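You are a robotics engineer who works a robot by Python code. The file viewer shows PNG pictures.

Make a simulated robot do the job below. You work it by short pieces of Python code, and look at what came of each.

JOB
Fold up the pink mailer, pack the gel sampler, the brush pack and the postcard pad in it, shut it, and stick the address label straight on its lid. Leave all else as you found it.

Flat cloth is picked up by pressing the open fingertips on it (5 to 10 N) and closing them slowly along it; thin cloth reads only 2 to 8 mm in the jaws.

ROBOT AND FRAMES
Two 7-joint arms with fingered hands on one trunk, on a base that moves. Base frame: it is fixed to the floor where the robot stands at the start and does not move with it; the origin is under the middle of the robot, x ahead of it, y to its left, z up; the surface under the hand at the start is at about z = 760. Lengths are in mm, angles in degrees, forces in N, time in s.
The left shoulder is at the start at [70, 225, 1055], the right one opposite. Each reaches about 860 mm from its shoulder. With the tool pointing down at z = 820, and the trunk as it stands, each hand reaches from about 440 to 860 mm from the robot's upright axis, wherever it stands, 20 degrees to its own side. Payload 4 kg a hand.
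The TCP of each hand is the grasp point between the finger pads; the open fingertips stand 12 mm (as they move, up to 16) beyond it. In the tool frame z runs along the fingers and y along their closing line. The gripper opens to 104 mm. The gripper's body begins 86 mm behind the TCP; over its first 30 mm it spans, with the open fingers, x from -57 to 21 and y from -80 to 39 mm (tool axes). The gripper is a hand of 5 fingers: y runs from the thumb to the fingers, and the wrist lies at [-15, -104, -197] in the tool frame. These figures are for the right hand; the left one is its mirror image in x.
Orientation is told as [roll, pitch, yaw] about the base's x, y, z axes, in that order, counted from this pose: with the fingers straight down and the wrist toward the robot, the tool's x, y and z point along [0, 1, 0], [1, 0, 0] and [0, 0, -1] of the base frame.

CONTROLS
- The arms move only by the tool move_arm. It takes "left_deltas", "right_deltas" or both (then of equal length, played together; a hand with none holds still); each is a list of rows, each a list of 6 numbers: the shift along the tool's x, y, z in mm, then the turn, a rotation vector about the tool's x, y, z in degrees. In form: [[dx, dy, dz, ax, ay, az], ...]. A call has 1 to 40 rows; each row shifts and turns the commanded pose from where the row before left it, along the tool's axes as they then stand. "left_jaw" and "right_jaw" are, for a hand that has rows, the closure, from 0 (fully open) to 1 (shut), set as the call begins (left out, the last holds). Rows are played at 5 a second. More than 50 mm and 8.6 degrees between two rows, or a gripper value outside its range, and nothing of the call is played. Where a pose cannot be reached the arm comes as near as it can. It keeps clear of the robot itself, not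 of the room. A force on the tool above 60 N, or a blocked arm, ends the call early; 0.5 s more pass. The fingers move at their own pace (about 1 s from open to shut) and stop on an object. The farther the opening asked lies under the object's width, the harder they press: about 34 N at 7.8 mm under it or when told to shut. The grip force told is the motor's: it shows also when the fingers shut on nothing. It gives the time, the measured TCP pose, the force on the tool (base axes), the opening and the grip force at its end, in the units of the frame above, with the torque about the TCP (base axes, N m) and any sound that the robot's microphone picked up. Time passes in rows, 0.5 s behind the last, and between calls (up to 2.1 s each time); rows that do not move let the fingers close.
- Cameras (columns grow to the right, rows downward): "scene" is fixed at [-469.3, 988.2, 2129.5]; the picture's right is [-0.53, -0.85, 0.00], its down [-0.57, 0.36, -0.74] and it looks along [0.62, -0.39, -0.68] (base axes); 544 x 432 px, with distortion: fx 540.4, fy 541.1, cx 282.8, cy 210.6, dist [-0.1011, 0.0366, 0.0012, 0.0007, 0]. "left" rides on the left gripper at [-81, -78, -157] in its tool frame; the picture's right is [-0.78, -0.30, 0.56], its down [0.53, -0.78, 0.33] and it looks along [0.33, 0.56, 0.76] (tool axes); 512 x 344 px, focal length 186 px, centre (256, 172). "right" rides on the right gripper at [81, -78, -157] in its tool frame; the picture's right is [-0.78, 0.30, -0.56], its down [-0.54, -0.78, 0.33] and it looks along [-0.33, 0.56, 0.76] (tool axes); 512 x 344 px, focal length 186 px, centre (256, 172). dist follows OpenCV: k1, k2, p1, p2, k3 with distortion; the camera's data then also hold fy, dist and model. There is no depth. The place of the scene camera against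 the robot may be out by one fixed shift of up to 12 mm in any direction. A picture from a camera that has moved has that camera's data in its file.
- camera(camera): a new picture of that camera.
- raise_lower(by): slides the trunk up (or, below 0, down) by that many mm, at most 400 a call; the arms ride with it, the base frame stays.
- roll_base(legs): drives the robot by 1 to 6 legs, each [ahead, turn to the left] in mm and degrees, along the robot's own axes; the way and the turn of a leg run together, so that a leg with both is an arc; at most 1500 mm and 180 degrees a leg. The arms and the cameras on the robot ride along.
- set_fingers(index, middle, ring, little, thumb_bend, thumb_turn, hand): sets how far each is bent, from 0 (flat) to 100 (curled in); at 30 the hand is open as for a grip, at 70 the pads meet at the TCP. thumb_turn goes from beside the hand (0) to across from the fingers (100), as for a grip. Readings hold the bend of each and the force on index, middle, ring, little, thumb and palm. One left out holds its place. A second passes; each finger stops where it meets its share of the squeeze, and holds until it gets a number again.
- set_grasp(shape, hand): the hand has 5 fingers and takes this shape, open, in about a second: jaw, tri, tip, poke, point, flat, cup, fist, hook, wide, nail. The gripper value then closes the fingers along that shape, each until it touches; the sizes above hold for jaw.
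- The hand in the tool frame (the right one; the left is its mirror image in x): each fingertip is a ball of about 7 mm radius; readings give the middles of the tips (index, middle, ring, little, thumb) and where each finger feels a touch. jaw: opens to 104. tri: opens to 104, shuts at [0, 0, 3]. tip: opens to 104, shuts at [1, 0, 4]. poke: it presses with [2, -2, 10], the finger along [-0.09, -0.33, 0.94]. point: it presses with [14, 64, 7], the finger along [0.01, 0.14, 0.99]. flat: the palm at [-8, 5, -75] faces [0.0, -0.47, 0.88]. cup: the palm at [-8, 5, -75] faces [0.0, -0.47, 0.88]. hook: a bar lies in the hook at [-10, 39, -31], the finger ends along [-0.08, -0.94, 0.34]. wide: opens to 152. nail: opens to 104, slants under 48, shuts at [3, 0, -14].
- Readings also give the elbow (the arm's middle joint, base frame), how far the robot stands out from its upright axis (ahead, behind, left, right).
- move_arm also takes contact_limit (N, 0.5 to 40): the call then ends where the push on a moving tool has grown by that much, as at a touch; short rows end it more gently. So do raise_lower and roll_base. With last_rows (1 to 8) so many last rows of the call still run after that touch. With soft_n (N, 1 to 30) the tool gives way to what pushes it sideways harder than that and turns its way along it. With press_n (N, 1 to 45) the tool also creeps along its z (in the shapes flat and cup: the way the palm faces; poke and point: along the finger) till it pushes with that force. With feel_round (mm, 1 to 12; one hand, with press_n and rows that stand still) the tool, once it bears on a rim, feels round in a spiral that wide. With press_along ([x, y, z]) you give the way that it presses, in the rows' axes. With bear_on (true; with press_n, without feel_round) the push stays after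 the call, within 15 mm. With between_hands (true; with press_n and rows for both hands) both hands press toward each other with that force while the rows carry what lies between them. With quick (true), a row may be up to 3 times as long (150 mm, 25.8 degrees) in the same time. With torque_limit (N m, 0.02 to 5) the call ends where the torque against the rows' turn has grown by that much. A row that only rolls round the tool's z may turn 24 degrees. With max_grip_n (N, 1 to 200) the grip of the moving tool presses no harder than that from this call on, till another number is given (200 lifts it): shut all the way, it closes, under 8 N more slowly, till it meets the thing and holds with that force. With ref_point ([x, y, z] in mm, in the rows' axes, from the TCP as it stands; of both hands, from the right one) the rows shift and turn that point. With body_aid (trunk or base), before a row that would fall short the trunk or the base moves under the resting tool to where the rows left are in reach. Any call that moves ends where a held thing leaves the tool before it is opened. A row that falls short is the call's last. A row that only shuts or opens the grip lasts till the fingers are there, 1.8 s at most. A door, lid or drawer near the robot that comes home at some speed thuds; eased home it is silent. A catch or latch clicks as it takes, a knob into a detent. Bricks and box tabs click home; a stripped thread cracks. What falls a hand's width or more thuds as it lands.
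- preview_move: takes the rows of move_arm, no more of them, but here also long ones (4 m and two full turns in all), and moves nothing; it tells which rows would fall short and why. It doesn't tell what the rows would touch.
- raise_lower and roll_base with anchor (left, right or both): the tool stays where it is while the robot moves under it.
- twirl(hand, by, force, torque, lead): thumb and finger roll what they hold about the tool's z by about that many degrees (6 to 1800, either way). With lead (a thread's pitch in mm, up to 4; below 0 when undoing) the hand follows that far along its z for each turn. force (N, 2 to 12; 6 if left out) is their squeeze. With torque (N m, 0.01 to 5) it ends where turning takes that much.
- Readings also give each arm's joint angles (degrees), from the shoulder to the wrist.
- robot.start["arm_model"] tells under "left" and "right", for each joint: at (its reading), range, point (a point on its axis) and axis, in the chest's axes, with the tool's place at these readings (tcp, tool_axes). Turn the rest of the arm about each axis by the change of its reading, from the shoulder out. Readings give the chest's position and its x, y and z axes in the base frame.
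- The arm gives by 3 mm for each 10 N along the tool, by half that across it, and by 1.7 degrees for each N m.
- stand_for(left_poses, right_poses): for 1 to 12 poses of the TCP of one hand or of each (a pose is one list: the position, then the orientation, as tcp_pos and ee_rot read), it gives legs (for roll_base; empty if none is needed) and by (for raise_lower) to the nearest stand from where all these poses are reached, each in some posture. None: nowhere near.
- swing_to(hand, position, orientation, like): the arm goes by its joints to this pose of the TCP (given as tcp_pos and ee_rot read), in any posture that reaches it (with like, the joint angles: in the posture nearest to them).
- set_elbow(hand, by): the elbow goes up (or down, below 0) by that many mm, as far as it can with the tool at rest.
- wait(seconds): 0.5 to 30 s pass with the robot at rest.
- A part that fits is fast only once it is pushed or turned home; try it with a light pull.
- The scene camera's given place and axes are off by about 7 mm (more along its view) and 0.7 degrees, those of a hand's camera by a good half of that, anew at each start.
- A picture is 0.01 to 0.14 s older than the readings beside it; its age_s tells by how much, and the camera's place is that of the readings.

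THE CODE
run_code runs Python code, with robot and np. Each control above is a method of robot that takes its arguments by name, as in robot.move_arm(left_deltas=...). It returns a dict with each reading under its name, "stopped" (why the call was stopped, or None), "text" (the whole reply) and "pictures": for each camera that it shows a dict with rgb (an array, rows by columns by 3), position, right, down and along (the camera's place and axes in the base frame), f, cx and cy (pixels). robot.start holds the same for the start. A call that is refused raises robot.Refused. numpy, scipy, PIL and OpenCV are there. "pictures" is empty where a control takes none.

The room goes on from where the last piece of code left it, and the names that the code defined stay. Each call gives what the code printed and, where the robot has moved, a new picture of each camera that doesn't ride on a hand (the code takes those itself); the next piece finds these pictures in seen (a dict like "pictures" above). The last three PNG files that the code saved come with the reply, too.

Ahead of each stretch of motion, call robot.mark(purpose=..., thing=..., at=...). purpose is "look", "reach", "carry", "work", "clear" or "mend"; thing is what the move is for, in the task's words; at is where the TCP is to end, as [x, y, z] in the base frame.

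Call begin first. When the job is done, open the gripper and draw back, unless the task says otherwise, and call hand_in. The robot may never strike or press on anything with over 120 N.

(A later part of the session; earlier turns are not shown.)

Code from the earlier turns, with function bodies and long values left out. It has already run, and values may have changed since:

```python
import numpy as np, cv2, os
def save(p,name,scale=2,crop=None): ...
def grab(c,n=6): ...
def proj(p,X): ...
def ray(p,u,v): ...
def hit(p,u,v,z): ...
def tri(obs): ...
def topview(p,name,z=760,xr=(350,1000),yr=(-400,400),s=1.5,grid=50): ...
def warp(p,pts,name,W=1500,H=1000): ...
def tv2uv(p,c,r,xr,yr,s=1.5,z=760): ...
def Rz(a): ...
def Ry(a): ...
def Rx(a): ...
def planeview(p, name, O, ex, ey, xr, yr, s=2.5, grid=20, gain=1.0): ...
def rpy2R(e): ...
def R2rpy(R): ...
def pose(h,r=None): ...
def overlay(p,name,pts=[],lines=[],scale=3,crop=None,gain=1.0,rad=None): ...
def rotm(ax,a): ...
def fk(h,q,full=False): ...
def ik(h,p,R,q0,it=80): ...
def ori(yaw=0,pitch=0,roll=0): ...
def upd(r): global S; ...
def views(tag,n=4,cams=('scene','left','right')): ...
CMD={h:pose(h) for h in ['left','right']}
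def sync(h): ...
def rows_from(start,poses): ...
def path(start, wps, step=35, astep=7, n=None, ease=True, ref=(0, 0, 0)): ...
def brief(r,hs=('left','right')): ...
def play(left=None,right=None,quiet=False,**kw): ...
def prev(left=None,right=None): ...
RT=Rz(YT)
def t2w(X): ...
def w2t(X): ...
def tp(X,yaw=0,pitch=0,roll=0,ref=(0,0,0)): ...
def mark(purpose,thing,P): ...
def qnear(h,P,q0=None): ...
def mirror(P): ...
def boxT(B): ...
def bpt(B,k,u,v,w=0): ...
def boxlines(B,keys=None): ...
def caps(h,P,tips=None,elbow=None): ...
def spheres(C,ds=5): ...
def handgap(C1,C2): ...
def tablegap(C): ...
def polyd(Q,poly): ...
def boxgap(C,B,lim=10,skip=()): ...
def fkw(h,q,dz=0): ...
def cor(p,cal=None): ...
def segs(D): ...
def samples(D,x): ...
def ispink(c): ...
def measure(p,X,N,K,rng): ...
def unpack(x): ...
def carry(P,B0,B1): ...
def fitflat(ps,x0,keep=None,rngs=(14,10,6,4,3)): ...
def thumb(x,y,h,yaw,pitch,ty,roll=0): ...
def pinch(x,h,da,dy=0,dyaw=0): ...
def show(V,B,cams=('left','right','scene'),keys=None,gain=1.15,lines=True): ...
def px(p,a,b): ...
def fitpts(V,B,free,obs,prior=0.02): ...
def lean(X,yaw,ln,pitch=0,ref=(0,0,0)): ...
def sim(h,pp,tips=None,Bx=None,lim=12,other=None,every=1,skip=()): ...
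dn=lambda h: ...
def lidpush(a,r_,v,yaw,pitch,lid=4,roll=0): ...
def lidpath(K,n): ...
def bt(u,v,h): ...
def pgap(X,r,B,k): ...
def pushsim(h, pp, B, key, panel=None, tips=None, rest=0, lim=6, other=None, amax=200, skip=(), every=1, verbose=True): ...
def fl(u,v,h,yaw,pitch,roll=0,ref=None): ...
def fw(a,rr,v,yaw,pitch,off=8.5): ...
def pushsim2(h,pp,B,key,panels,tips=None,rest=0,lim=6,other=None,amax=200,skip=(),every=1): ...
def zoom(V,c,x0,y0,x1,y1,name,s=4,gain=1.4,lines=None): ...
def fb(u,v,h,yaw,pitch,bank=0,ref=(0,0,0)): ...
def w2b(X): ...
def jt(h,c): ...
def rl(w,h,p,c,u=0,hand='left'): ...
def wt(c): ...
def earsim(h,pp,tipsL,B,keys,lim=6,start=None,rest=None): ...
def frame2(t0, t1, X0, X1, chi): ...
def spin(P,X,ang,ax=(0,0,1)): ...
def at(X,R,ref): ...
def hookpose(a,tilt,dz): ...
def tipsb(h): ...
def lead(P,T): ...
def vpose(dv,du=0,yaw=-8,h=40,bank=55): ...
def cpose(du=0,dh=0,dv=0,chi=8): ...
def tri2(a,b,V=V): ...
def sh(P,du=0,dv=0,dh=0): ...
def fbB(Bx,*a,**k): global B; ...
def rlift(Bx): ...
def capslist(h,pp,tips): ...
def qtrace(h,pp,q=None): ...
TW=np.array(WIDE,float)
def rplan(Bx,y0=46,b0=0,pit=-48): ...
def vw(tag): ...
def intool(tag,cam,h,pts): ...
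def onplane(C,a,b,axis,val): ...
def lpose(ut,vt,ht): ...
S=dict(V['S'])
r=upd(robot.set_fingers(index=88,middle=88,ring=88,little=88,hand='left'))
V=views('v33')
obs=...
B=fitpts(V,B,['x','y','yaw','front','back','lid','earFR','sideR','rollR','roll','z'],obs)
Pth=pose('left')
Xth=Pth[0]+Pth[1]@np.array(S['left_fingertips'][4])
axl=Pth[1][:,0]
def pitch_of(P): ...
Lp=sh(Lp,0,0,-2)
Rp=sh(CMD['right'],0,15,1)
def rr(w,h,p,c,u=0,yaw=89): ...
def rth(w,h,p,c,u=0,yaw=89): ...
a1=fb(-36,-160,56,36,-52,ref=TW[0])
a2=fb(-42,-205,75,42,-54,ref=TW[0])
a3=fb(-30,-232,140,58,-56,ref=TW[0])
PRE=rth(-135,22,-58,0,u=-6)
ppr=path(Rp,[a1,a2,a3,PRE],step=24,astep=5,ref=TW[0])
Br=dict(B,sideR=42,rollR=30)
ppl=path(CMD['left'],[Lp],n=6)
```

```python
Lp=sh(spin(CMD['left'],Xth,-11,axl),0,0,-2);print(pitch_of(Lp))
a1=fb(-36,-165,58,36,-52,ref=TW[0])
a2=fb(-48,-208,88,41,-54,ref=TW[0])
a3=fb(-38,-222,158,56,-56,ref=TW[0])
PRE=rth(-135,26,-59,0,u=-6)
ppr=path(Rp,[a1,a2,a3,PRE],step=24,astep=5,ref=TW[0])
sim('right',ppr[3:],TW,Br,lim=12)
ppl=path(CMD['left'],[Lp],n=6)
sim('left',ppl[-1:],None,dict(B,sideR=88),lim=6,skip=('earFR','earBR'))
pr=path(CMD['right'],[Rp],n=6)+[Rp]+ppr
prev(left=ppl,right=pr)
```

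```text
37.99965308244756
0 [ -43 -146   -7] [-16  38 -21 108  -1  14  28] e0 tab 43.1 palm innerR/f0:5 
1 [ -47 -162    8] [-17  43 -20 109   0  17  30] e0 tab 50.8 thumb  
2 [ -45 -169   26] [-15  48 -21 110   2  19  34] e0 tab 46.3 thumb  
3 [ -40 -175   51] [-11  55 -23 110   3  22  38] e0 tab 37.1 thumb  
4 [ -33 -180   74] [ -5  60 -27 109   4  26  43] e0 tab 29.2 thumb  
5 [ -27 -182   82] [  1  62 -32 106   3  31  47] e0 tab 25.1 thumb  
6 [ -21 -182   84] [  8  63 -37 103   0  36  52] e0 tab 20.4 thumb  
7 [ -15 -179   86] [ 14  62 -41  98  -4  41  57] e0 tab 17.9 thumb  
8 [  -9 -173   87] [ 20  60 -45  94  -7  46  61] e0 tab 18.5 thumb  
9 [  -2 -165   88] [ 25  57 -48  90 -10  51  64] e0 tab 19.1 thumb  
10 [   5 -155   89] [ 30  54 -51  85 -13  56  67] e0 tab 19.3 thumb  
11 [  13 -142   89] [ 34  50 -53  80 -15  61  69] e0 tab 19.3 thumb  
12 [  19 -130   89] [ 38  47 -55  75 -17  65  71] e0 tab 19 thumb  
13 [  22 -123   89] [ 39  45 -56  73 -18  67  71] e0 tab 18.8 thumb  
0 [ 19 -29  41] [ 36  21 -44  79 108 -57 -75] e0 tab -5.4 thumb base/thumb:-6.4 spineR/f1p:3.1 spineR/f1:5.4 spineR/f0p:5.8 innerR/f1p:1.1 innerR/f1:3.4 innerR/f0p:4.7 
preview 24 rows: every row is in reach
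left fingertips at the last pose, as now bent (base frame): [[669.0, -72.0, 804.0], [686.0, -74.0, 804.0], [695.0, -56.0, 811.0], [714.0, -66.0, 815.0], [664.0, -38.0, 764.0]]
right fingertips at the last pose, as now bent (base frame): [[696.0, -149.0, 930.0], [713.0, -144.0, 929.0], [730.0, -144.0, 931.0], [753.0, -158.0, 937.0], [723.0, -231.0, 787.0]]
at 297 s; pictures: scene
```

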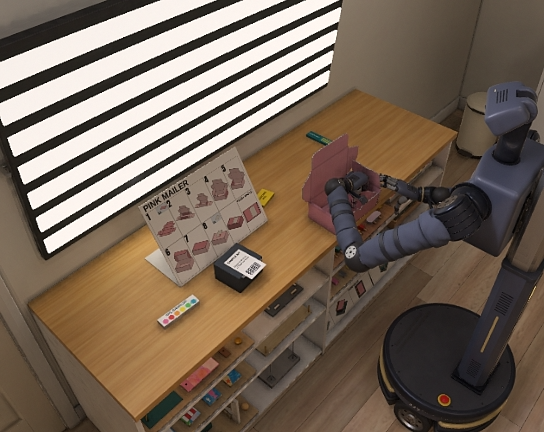

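```python
mark('work','pink mailer right side wall',Rp)
r=play(left=ppl,right=path(CMD['right'],[Rp],n=6))
print(tipsb('left'),tipsb('right'))
V=views('v34',n=2);show(V,dict(B,sideR=88),cams=('right',))
if not r['stopped']:
    mark('reach','pink mailer right inner wall',PRE)
    r=play(right=ppr)
    V=views('v35');import shutil;shutil.copy('a.png','b0.png');show(V,dict(B,sideR=48),cams=('left','right'))
    print(tipsb('left'),tipsb('right'))
```

```text
t 298.6 stopped None
  left tcp [679.8 -86.8 810.3] T [ 19.5 -27.8  50. ] err [0.5 1.4 9.5] 0.9 F [-0.3  1.5 11. ] w 42.1 ff [0.4, 0.9, 0.0, 0.0, 11.6, 0.0] q [37, 22, -45, 80, 107, -57, -73]
  right tcp [ 645.7 -151.9  752.1] T [-32.4 -79.9  -8.2] err [ 0.2 -0.9  2.3] 0.3 F [ 0.1 -2.4  0.2] w 151.7 ff [2.8, 0.1, 0.1, 0.1, 0.1, 0.1] q [-14, 25, -24, 109, -6, 4, 23]
   left_touch [[-8.1, -15.0, -14.5], [9.7, 36.2, -27.7], None, None, [-0.2, -75.6, 2.2]]
   right_touch [[9.0, 90.1, -10.1], None, None, None, None]
   left joints allow a turn about the tool's z of [120.0, -30.0]
   right joints allow a turn about the tool's z of [40.0, -130.0]
[[-19.2, -82.1, 52.0], [-4.1, -79.4, 51.8], [10.9, -68.5, 60.8], [23.2, -81.7, 61.8], [-16.4, -43.5, 11.3]] [[-31.9, -125.9, 66.9], [-22.2, -139.5, 65.6], [-15.6, -153.7, 68.4], [-20.4, -180.4, 77.2], [-112.5, -187.7, -64.9]]
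t 302.8 stopped None
  left tcp [680.9 -88.  810.3] T [ 20.1 -29.3  50. ] err [ 1.2 -0.1  9.5] 0.9 F [-0.5  0.1 11. ] w 45.5 ff [0.5, 0.1, 0.0, 0.1, 11.1, 0.0] q [37, 22, -45, 80, 107, -56, -74]
  right tcp [ 710.3 -178.1  849.9] T [  21.6 -124.    89.6] err [-0.1 -0.6  0.3] 0.2 F [-0.2  0.5  0.7] w 151.7 ff [0.0, 0.0, 0.0, 0.0, 0.1, 0.1] q [39, 45, -54, 73, -19, 67, 72]
   left_touch [[-7.6, -12.3, -16.7], None, None, None, [3.3, -74.2, 2.4]]
   right joints allow a turn about the tool's z of [270.0, -360.0]
[[-16.8, -84.5, 56.5], [-3.1, -76.9, 50.9], [11.6, -70.0, 60.8], [23.9, -83.1, 61.8], [-14.3, -45.0, 12.0]] [[-11.3, -163.9, 167.5], [6.6, -163.2, 167.6], [21.9, -166.4, 170.2], [40.7, -186.8, 176.7], [-5.8, -248.9, 26.1]]
at 303 s; pictures: scene, b0.png, a.png, b.png
```

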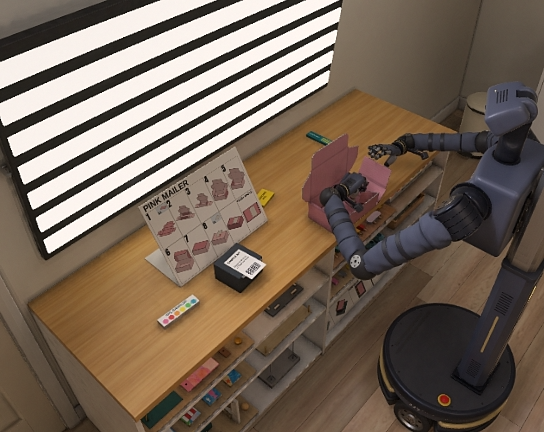

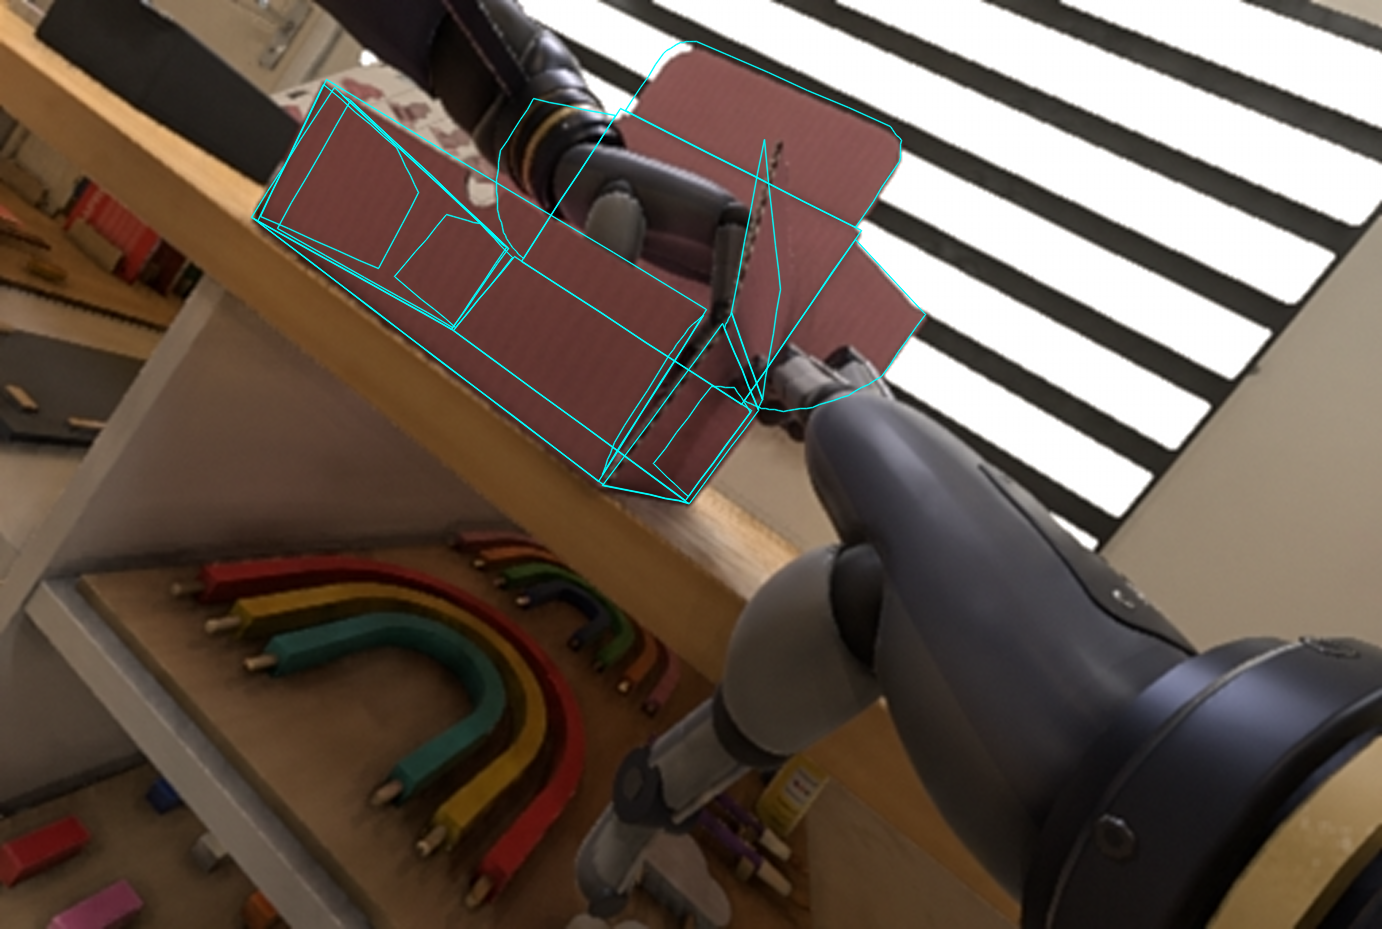

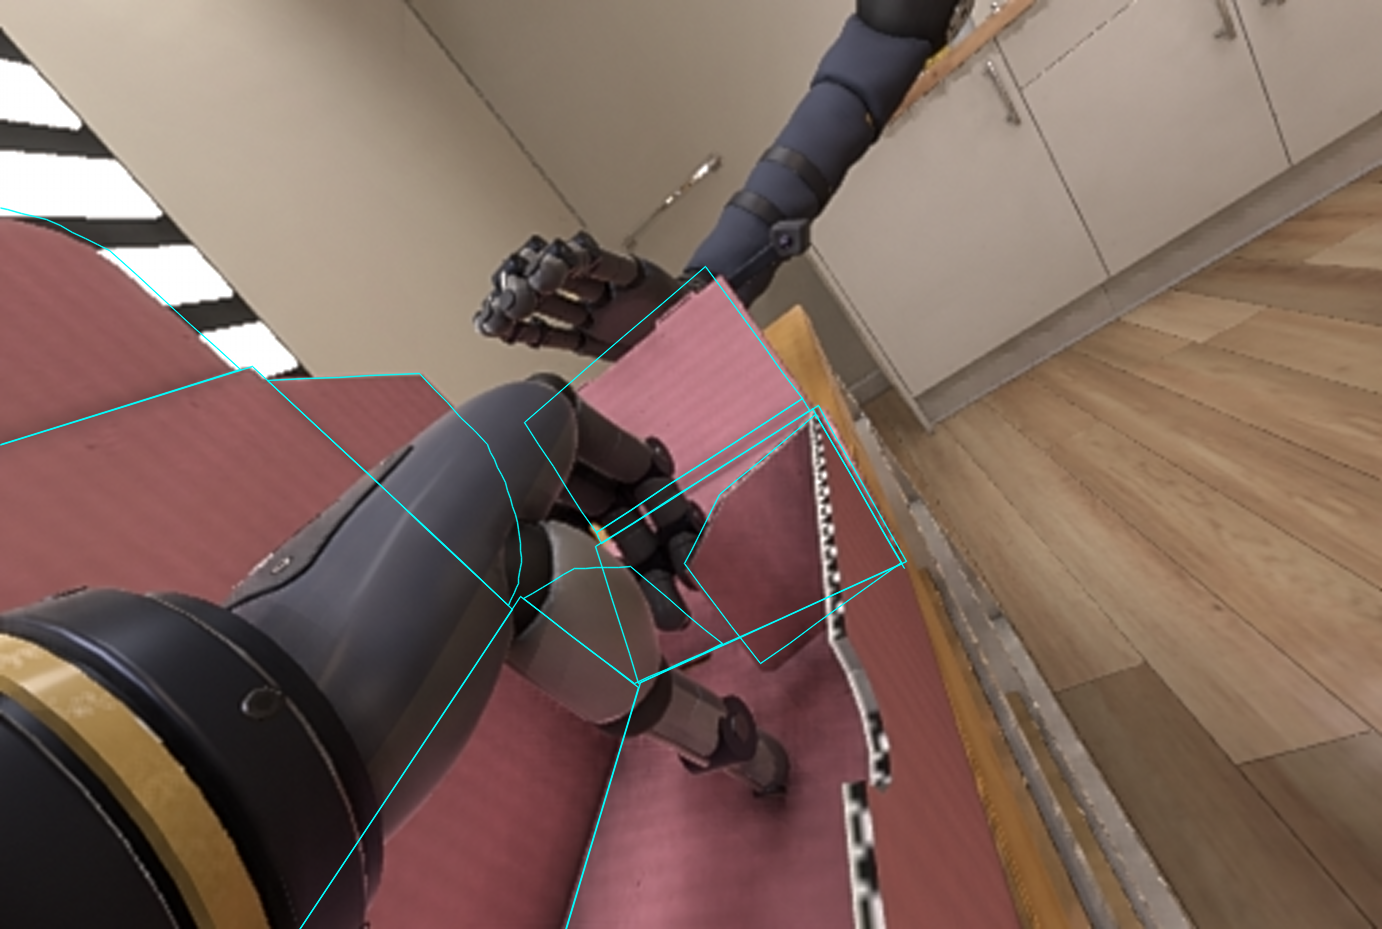

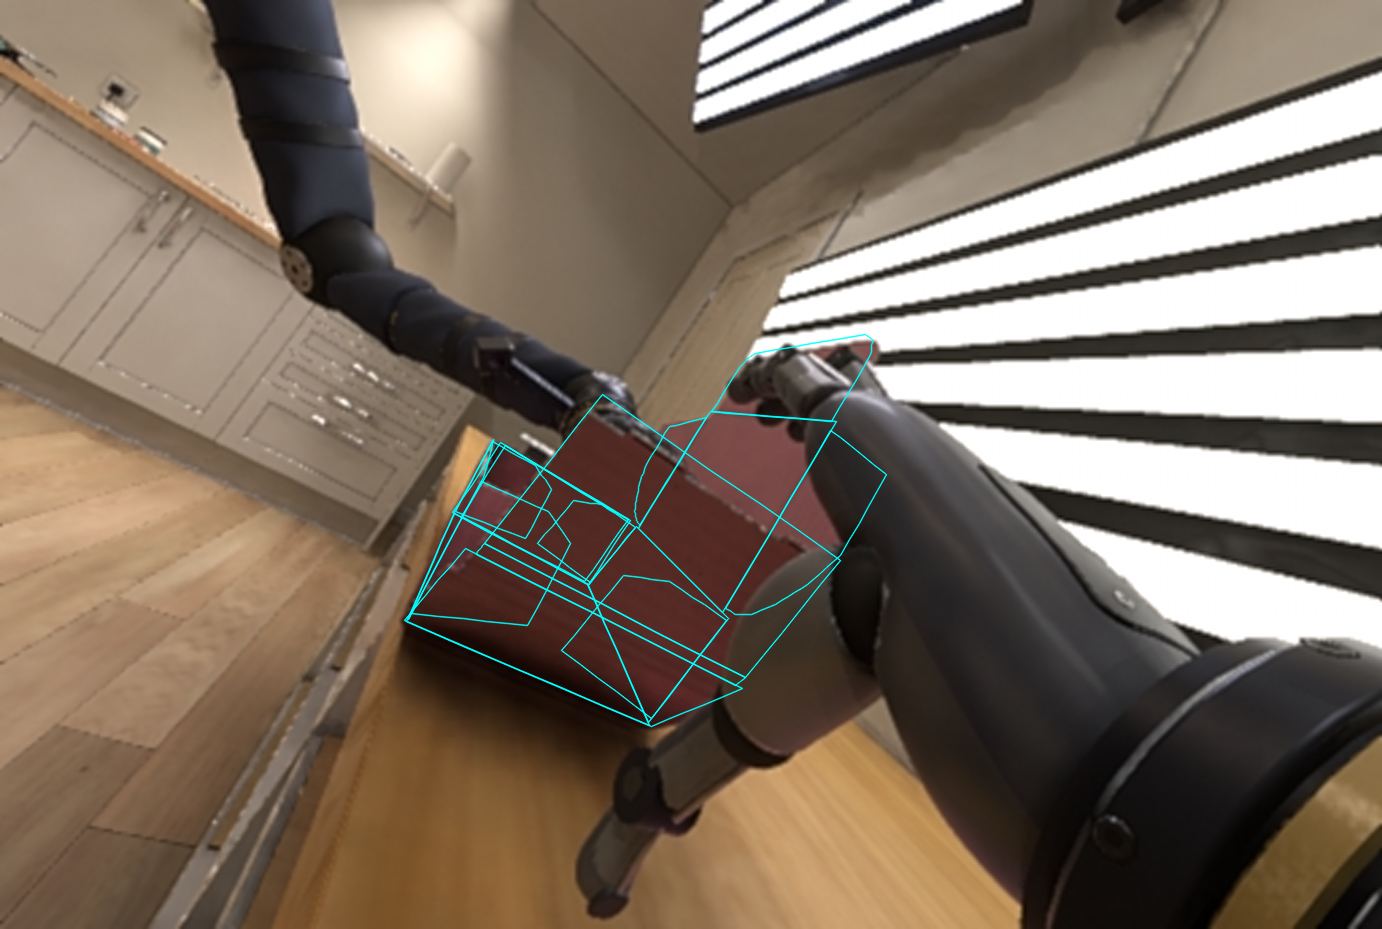

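```python
obs=[('right','sideR',-70.3,-112.7,405,620),('right','innerR',-63,-263.5,590,405),('right','base',69,-112.7,650,725),('right','sideR',-70.3,-186,466,555),
('left','innerR',-63,-263.5,723,277),('left','front',-142.4,-109.8,813,413),('left','lid',275.5,-102,250,367),('left','wingR',248,-165,422,375),('left','earFR',-73,-174,768,669)]
show(V,dict(B,sideR=48),cams=('left','right'),lines=False)
B=fitpts(V,dict(B,sideR=45),['x','y','yaw','front','earFR','sideR','rollR'],obs)
LH=jt('left',0.5);LH[:,2]+=4
HOLD=fb(-12,42,17,-25,0)
l1=sh(pose('left'),0,4,28)
l2=fb(-13,-25,72,-65,-24)
l3=sh(HOLD,0,0,14)
ppl=path(CMD['left'],[l1,l2,l3],step=28,astep=7)
Bx=dict(B,earFR=77,earBR=77)
sim('left',ppl,LH,Bx,lim=12)
c=0.65;TR=wt(c).copy();TR[:,2]+=3.5
A0=rth(-86,32,-60,c,u=-6)
ppr=path(CMD['right'],[A0],n=len(ppl))
sim('right',ppr[-1:],TR,Bx,lim=25)
sim('right',ppr[::3],TW,Bx,lim=25)
```

```text
{'x': 38.6, 'y': 70.5, 'yaw': -3.9, 'front': 84.2, 'earFR': 117.3, 'sideR': 44.7, 'rollR': 20.9} res [-0.1, -0.9, 0.9, 1.7, -0.4, -0.0, -3.0, -0.4, -0.6, -1.0, -0.4, -0.7, 0.5, -0.4, -0.9, -1.0, -2.7, 0.6]
0 [ 19 -29  54] [ 36  22 -43  81 106 -58 -73] e0 tab 21.2 thumb earFR/f0:0.5 earFR/f1:7.8 earBR/f2:-0.8 earBR/f3:4.8 earBR/f1:6.2 
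1 [ 20 -26  76] [ 37  22 -42  84 104 -58 -69] e0 tab 43 thumb  
2 [ 21 -17  78] [ 37  24 -42  88 100 -55 -62] e0 tab 45.8 thumb  
3 [22  4 76] [ 36  29 -43  93  94 -52 -53] e0 tab 46 thumb  
4 [23 29 74] [ 35  33 -43  98  88 -50 -44] e0 tab 45.6 thumb  
5 [24 47 72] [ 35  36 -44 102  80 -49 -35] e0 tab 45 thumb  
6 [25 60 69] [ 35  38 -45 104  73 -49 -24] e0 tab 43.6 thumb  
7 [26 72 65] [ 35  39 -45 106  66 -50 -14] e0 tab 41.4 thumb  
8 [26 84 60] [ 35  39 -45 108  59 -53  -5] e0 tab 38.4 thumb  
9 [27 94 54] [ 36  39 -46 109  53 -57   3] e0 tab 34.5 thumb  
10 [ 28 102  48] [ 36  38 -46 110  47 -61  10] e0 tab 29.9 thumb  
11 [ 29 109  41] [ 36  37 -48 110  42 -65  17] e0 tab 24.6 thumb  
12 [ 29 112  34] [ 37  36 -49 109  39 -69  22] e0 tab 19.7 f1  
13 [ 29 113  31] [ 38  36 -50 109  37 -71  25] e0 tab 15.8 f1  
0 [  20 -112   63] [ 36  42 -55  70 -18  67  68] e0 tab 23 thumb spineR/f1:24.2 spineR/f0:24.4 innerR/f1p:-9.8 innerR/f2p:-9.6 innerR/f0p:-8.9 innerR/f3:-7.7 innerR/f2:-7.3 innerR/f0:-6.6 innerR/f1:-4.3 innerR/f3p:-0.1 innerR/palm:23.9 
0 [  22 -123   88] [ 39  45 -55  73 -19  67  72] e0 tab 17.9 thumb  
1 [  21 -121   83] [ 38  44 -55  72 -18  67  71] e0 tab 11.8 thumb innerR/f0p:21.8 innerR/f2p:23.1 innerR/f1p:24.8 
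2 [  21 -118   76] [ 38  43 -55  72 -18  67  70] e0 tab 5.3 thumb innerR/f0p:15 innerR/f2p:16.3 innerR/f1p:18 innerR/f0:18.6 innerR/f2:19.5 innerR/f1:22.7 
3 [  21 -115   70] [ 37  43 -55  71 -18  67  69] e0 tab -1.3 thumb innerR/f0p:8.2 innerR/f2p:9.5 innerR/f1p:11.2 innerR/f0:12.1 innerR/f2:12.9 innerR/f1:16.3 innerR/f3p:19.3 innerR/f3:19.5 
4 [  20 -113   64] [ 37  42 -55  70 -18  67  68] e0 tab -7.2 thumb innerR/f0p:1.9 innerR/f2p:3.2 innerR/f1p:4.9 innerR/f0:6.3 innerR/f2:6.8 innerR/f1:10.5 innerR/f3:13.1 innerR/f3p:13.4 innerR/palm:24.2
at 303 s; pictures: a.png, b.png
```

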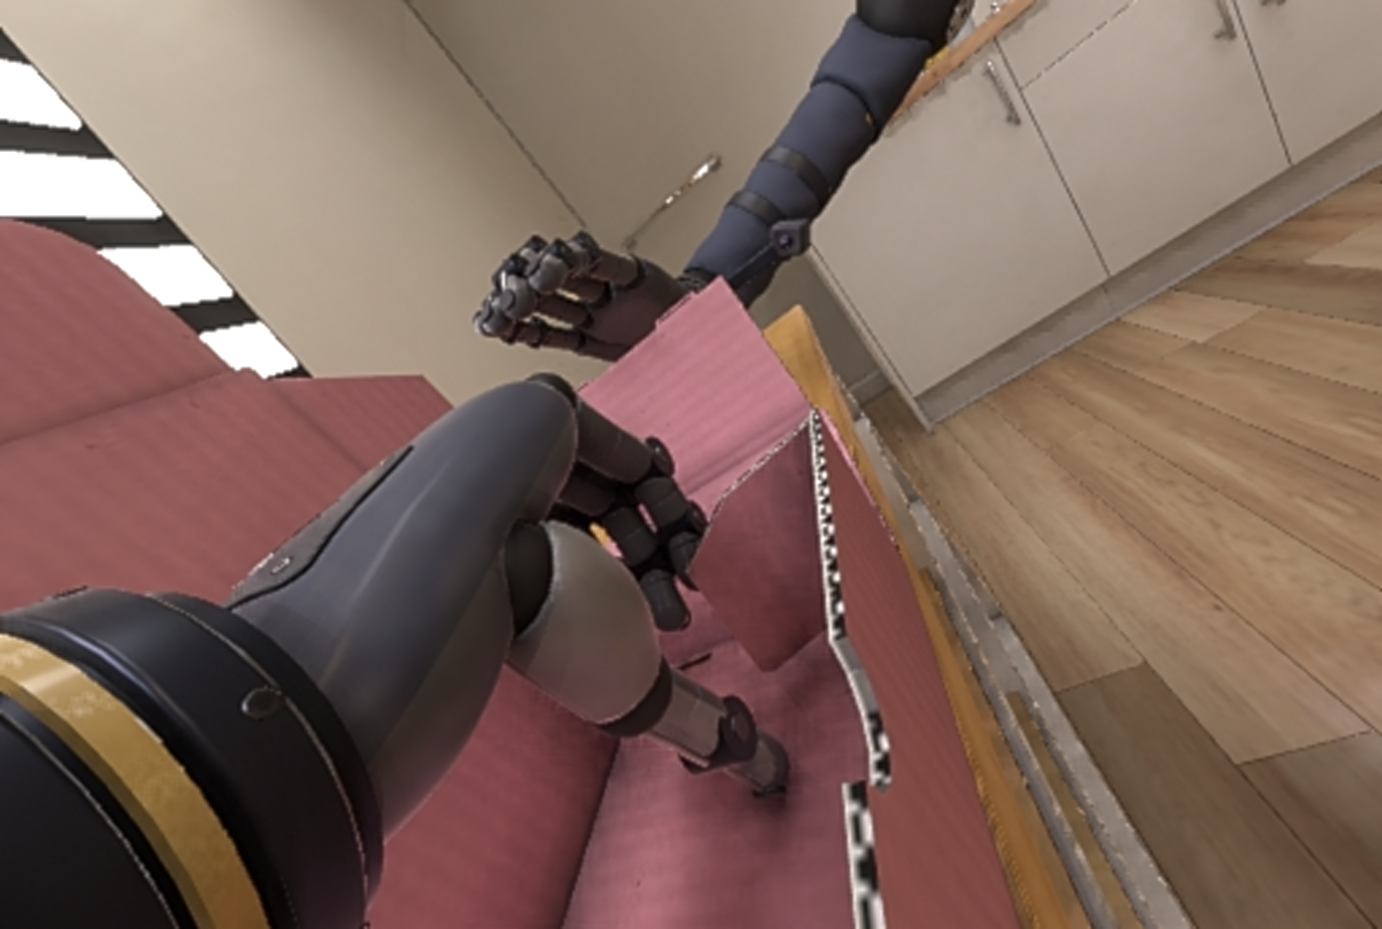

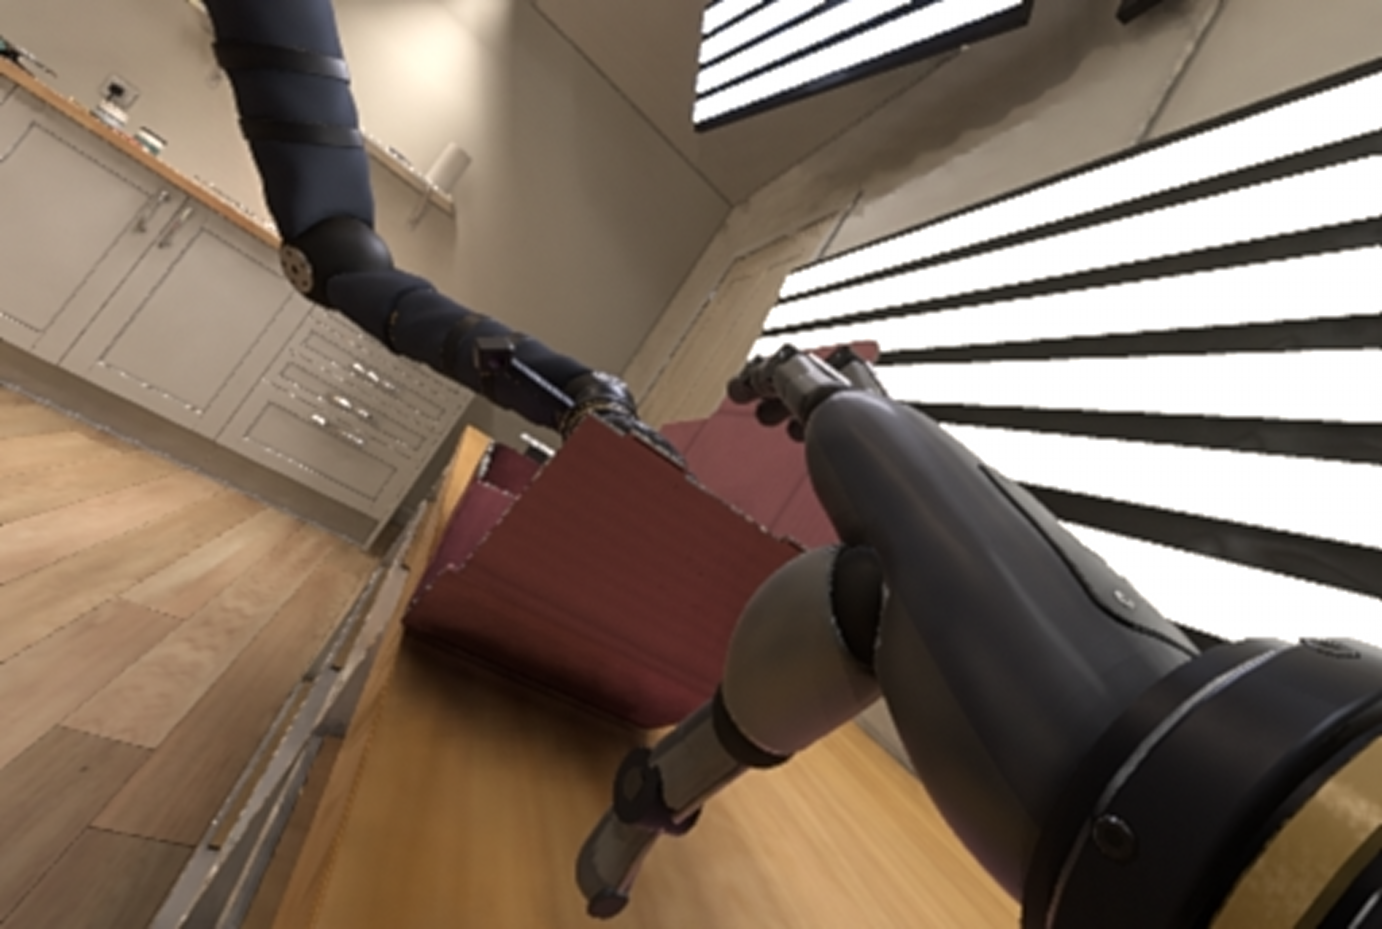

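```python
LH=jt('left',0.62);LH[:,2]+=4;LH[4]=[0,-68,-3]
Rh=fb(0,0,0,-35,-6)[1]
HOLD=at((26,32,9.5),Rh,LH[1])
print([np.round(w2b(HOLD[0]+HOLD[1]@t)).astype(int).tolist() for t in LH])
l1=sh(pose('left'),0,3,24)
l2=fb(-5,-25,70,-68,-27)
l3=sh(HOLD,0,0,14)
ppl=path(CMD['left'],[l1,l2,l3],step=28,astep=7)
sim('left',ppl+[HOLD],LH,Bx,lim=12)
A0=rth(-112,38,-60,c,u=-6)
sim('right',[A0],TR,Bx,lim=25)
```

```text
[[16, 18, 10], [26, 32, 9], [36, 45, 14], [43, 58, 28], [-58, 78, 11]]
0 [ 19 -29  54] [ 36  22 -43  81 106 -58 -73] e0 tab 8 thumb base/thumb:7 earFR/f0:-5.5 earFR/f1:5.6 earBR/f2:-4.2 earBR/f3:4 earBR/f1:4.7 
1 [ 20 -27  74] [ 37  22 -42  83 104 -58 -69] e0 tab 27.6 thumb earFR/f0:10.6 
2 [ 23 -12  74] [ 36  25 -42  88  99 -55 -61] e0 tab 30.6 thumb  
3 [28 18 72] [ 35  30 -42  93  94 -52 -54] e0 tab 32.7 thumb  
4 [32 44 70] [ 35  34 -42  97  89 -50 -46] e0 tab 34.4 thumb  
5 [34 59 67] [ 35  36 -43 100  82 -48 -36] e0 tab 35.3 thumb  
6 [35 74 63] [ 35  38 -44 102  74 -48 -26] e0 tab 34.7 thumb  
7 [37 86 57] [ 35  39 -44 104  67 -49 -16] e0 tab 32.5 thumb  
8 [38 97 49] [ 35  39 -45 105  59 -52  -7] e0 tab 29.1 thumb  
9 [ 39 105  41] [ 35  39 -46 106  52 -55   1] e0 tab 24.4 thumb front/thumb:12 
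10 [ 39 108  33] [ 35  38 -46 107  46 -59   8] e0 tab 19.8 thumb front/thumb:7.8 
11 [ 38 109  29] [ 35  37 -47 107  44 -60  11] e0 tab 16.3 f1 front/thumb:5.7 
12 [ 38 109  15] [ 34  37 -48 106  43 -58  10] e0 tab 2.3 f1 base/f1:1.3 base/f0:1.7 base/thumb:2.3 base/f2:5.4 front/thumb:4.3 
0 [  19 -138   69] [ 36  44 -54  69 -17  70  69] e0 tab 29 thumb innerR/f1:-7.9 innerR/f0:-7.9 innerR/f2:-6.1 innerR/f3:3.6 innerR/f1p:8.8 innerR/f0p:10.3 innerR/f2p:12.3
at 303 s; pictures: none, as the robot has not moved
```

```python
HOLD=at((31,32,9.5),Rh,LH[1])
mark('clear','pink mailer ears',l1)
r=upd(robot.set_fingers(index=55,middle=55,ring=55,little=55,hand='left'));print(tipsb('left'),S['left_finger forces'])
A0=rth(-134,38,-60,c,u=-6)
ppl=path(CMD['left'],[l1,l2,sh(HOLD,0,0,14),sh(HOLD,0,0,-6)],step=28,astep=7)
ppr=[CMD['right']]*4+path(CMD['right'],[A0],n=8)
mark('reach','pink mailer floor',HOLD)
r=play(left=ppl,right=ppr,right_jaw=c)
print(tipsb('left'),tipsb('right'))
V=views('v36');show(V,Bx)
```

```text
[[-15.3, -118.1, 59.2], [-0.8, -105.2, 52.2], [15.5, -102.7, 59.4], [29.0, -103.6, 70.2], [-15.3, -43.3, 9.9]] [0.2, 0.1, 0.1, 0.4, 11.7, 0.0]
t 307.5 stopped None
  left tcp [664.4  50.9 773.4] T [ 45.5 108.3  13.1] err [ 2.1 -0.7  4.4] 0.2 F [ 0.3 -1.   5.8] w 79.6 ff [0.1, 0.0, 0.0, 0.0, 5.2, 0.2] q [38, 38, -52, 104, 44, -56, 12]
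  right tcp [ 717.  -212.7  830.7] T [  17.8 -159.1   70.4] err [0.7 1.  1.2] 0.3 F [0.4 0.7 0.2] w 53.7 ff [0.0, 0.1, 0.0, 0.0, 0.0, 0.0] q [36, 45, -53, 67, -17, 73, 69]
   left_touch [None, None, None, None, [-0.5, -70.7, 3.9]]
   left joints allow a turn about the tool's z of [180.0, -110.0]
   right joints allow a turn about the tool's z of [270.0, -360.0]
[[22.4, 18.6, 11.7], [32.3, 32.2, 12.0], [42.7, 45.5, 16.1], [51.0, 56.6, 27.8], [-51.5, 77.9, 8.4]] [[-10.8, -210.0, 98.3], [6.4, -210.0, 97.3], [23.0, -213.7, 99.8], [36.7, -222.5, 107.7], [-6.1, -245.1, 38.5]]
at 307 s; pictures: scene, a.png, b.png, c.png
```

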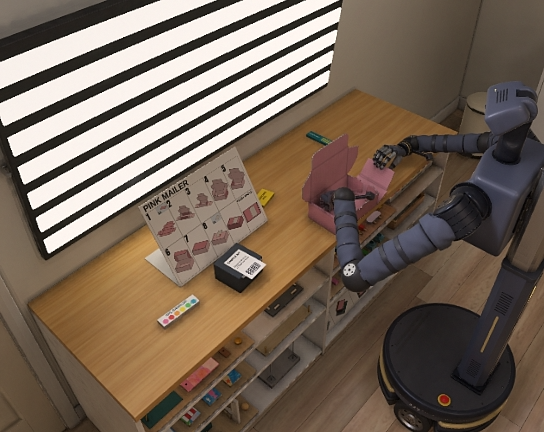

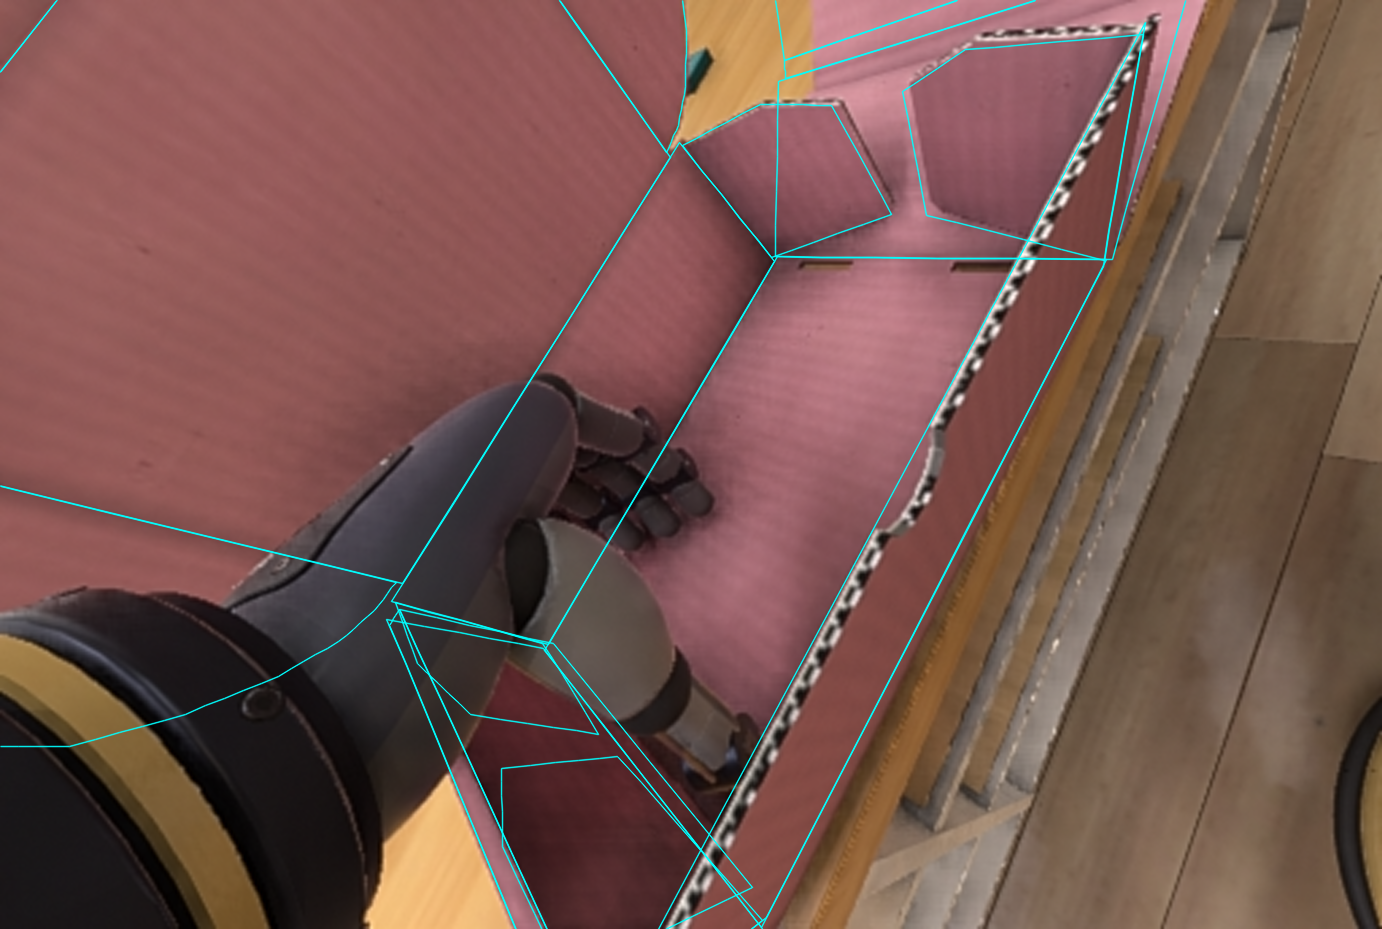

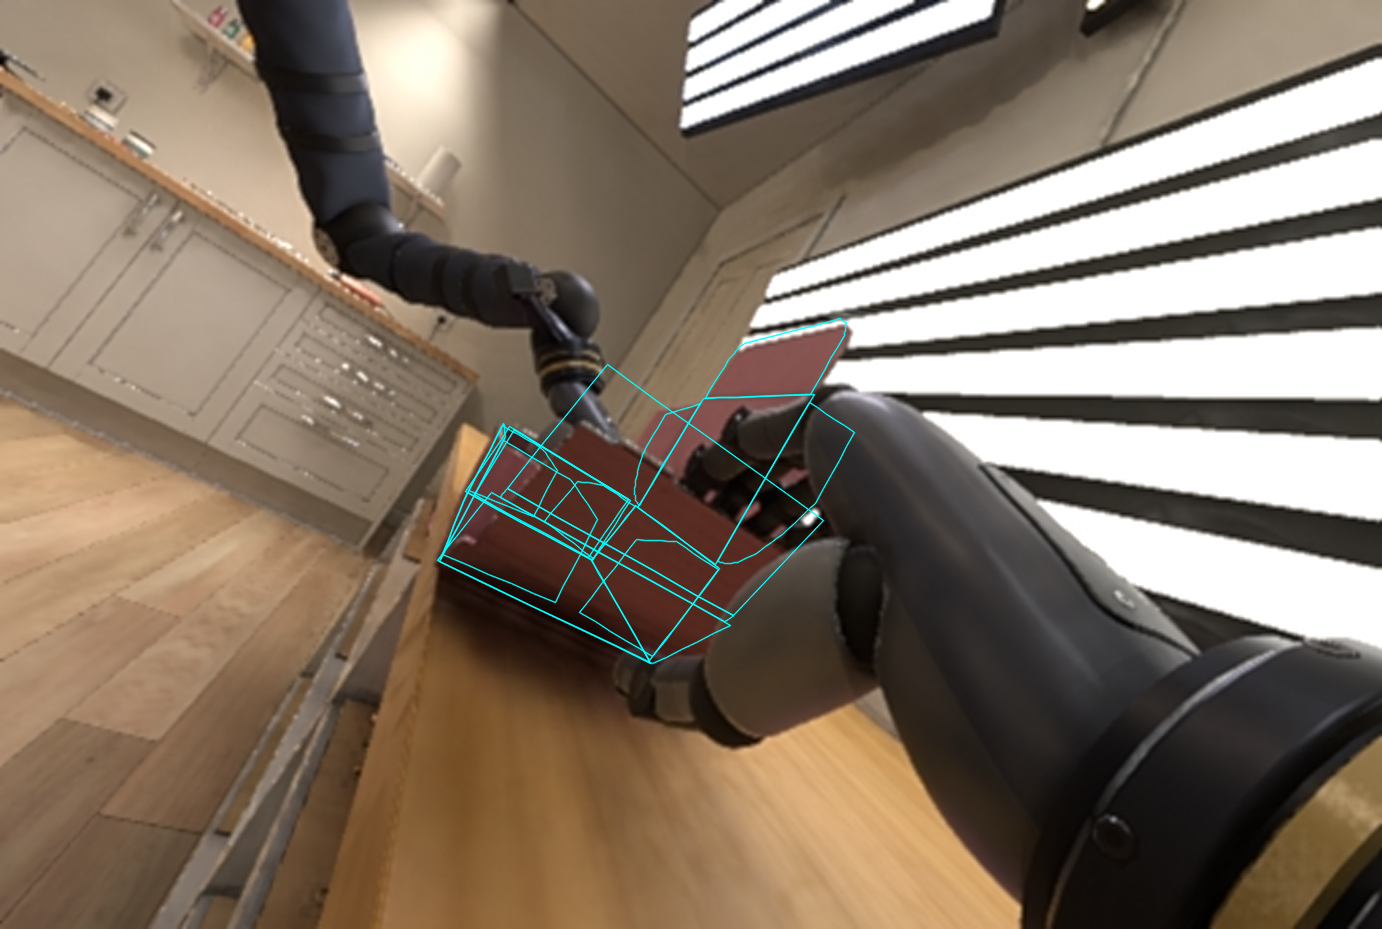

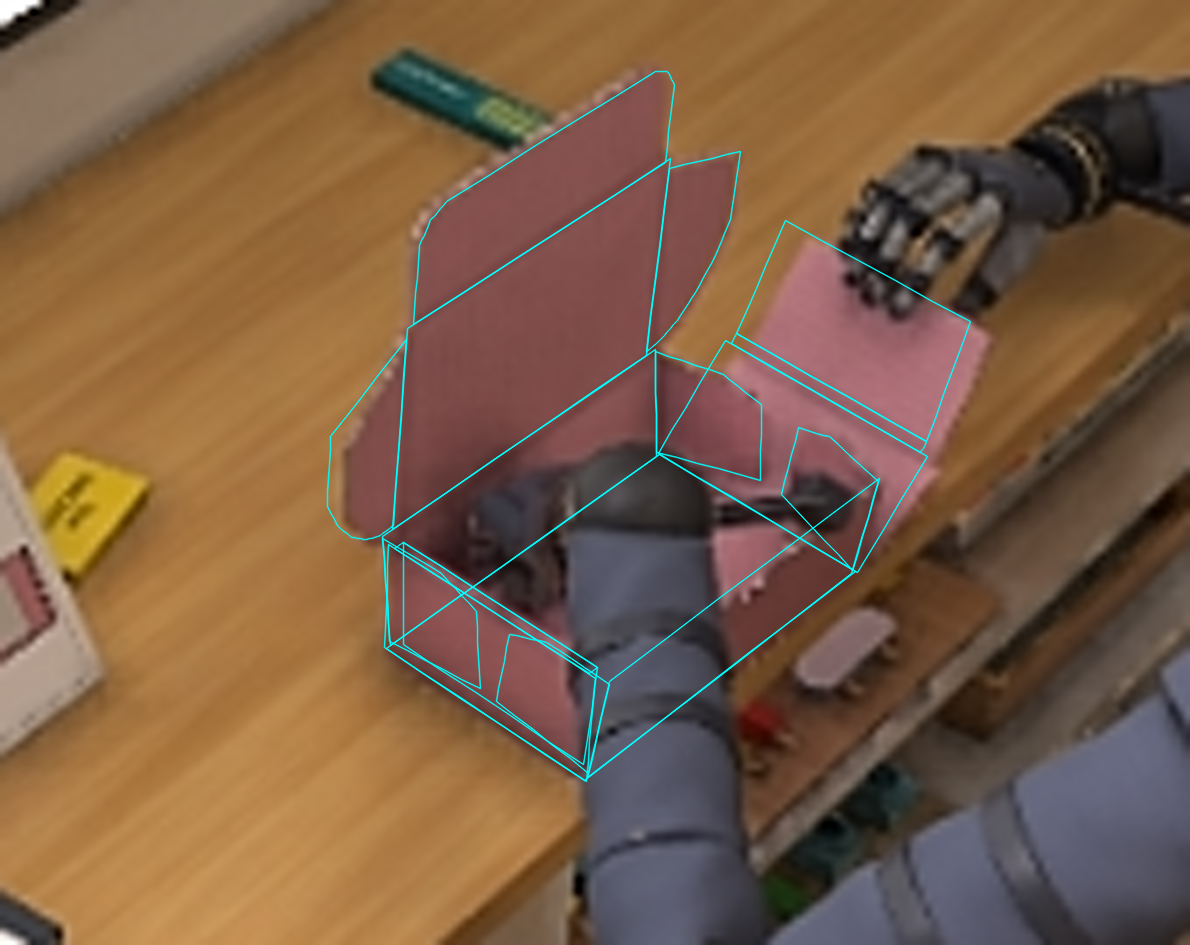

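```python
obs=[('right','innerR',-63,-263.5,577,423),('right','sideR',-70.3,-112.7,440,560),
('left','front',-142.4,-109.8,1155,18),('left','earFR',-73,-174,936,207),('left','earFR',-124,-174,912,80),('left','earBR',73,-174,897,208),('left','earBR',124,-174,842,100),('left','back',141.4,-109.8,682,146),('left','sideR',70.3,-186,812,100),
('scene','innerR',63,-263.5,810,238),('scene','innerR',-63,-263.5,990,340),('scene','base',-69,112.7,583,778),('scene','base',69,112.7,388,648)]
B=fitpts(V,Bx,['x','y','yaw','front','back','earFR','earBR','sideR','rollR'],obs)
T=boxT(B)
for k,u,v in (('earFR',-73,-174),('earBR',73,-174),('innerR',0,-263.5),('sideR',0,-186)):
    print(k,np.round(w2b(T[k][1]+T[k][0]@np.array([u,v,0.])),1))
print(tipsb('right'))
show(V,B)
zoom(V,'right',420,330,900,760,'c.png',s=2.5,gain=1.8)
```

```text
{'x': 37.0, 'y': 71.0, 'yaw': -3.5, 'front': 83.6, 'back': 84.6, 'earFR': 73.8, 'earBR': 72.7, 'sideR': 24.7, 'rollR': 32.6} res [0.3, 0.2, -1.7, -0.3, -0.1, 0.5, -0.7, -0.1, 0.3, -0.1, -0.1, 0.4, -0.2, -0.5, 0.1, -1.4, 0.1, -0.2, -0.5, 0.4, 0.1, 0.1, 0.6, 0.5, 0.0, 0.4]
earFR [  -8.2 -127.7   11.8]
earBR [   8.4 -128.9   10.8]
innerR [  -0.  -222.6   95.6]
sideR [  -0.  -179.3   31.6]
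[[-10.7, -210.3, 98.3], [6.5, -210.3, 97.3], [23.1, -214.1, 99.8], [36.7, -223.1, 107.7], [-6.2, -245.3, 38.5]]
at 307 s; pictures: a.png, b.png, c.png
```

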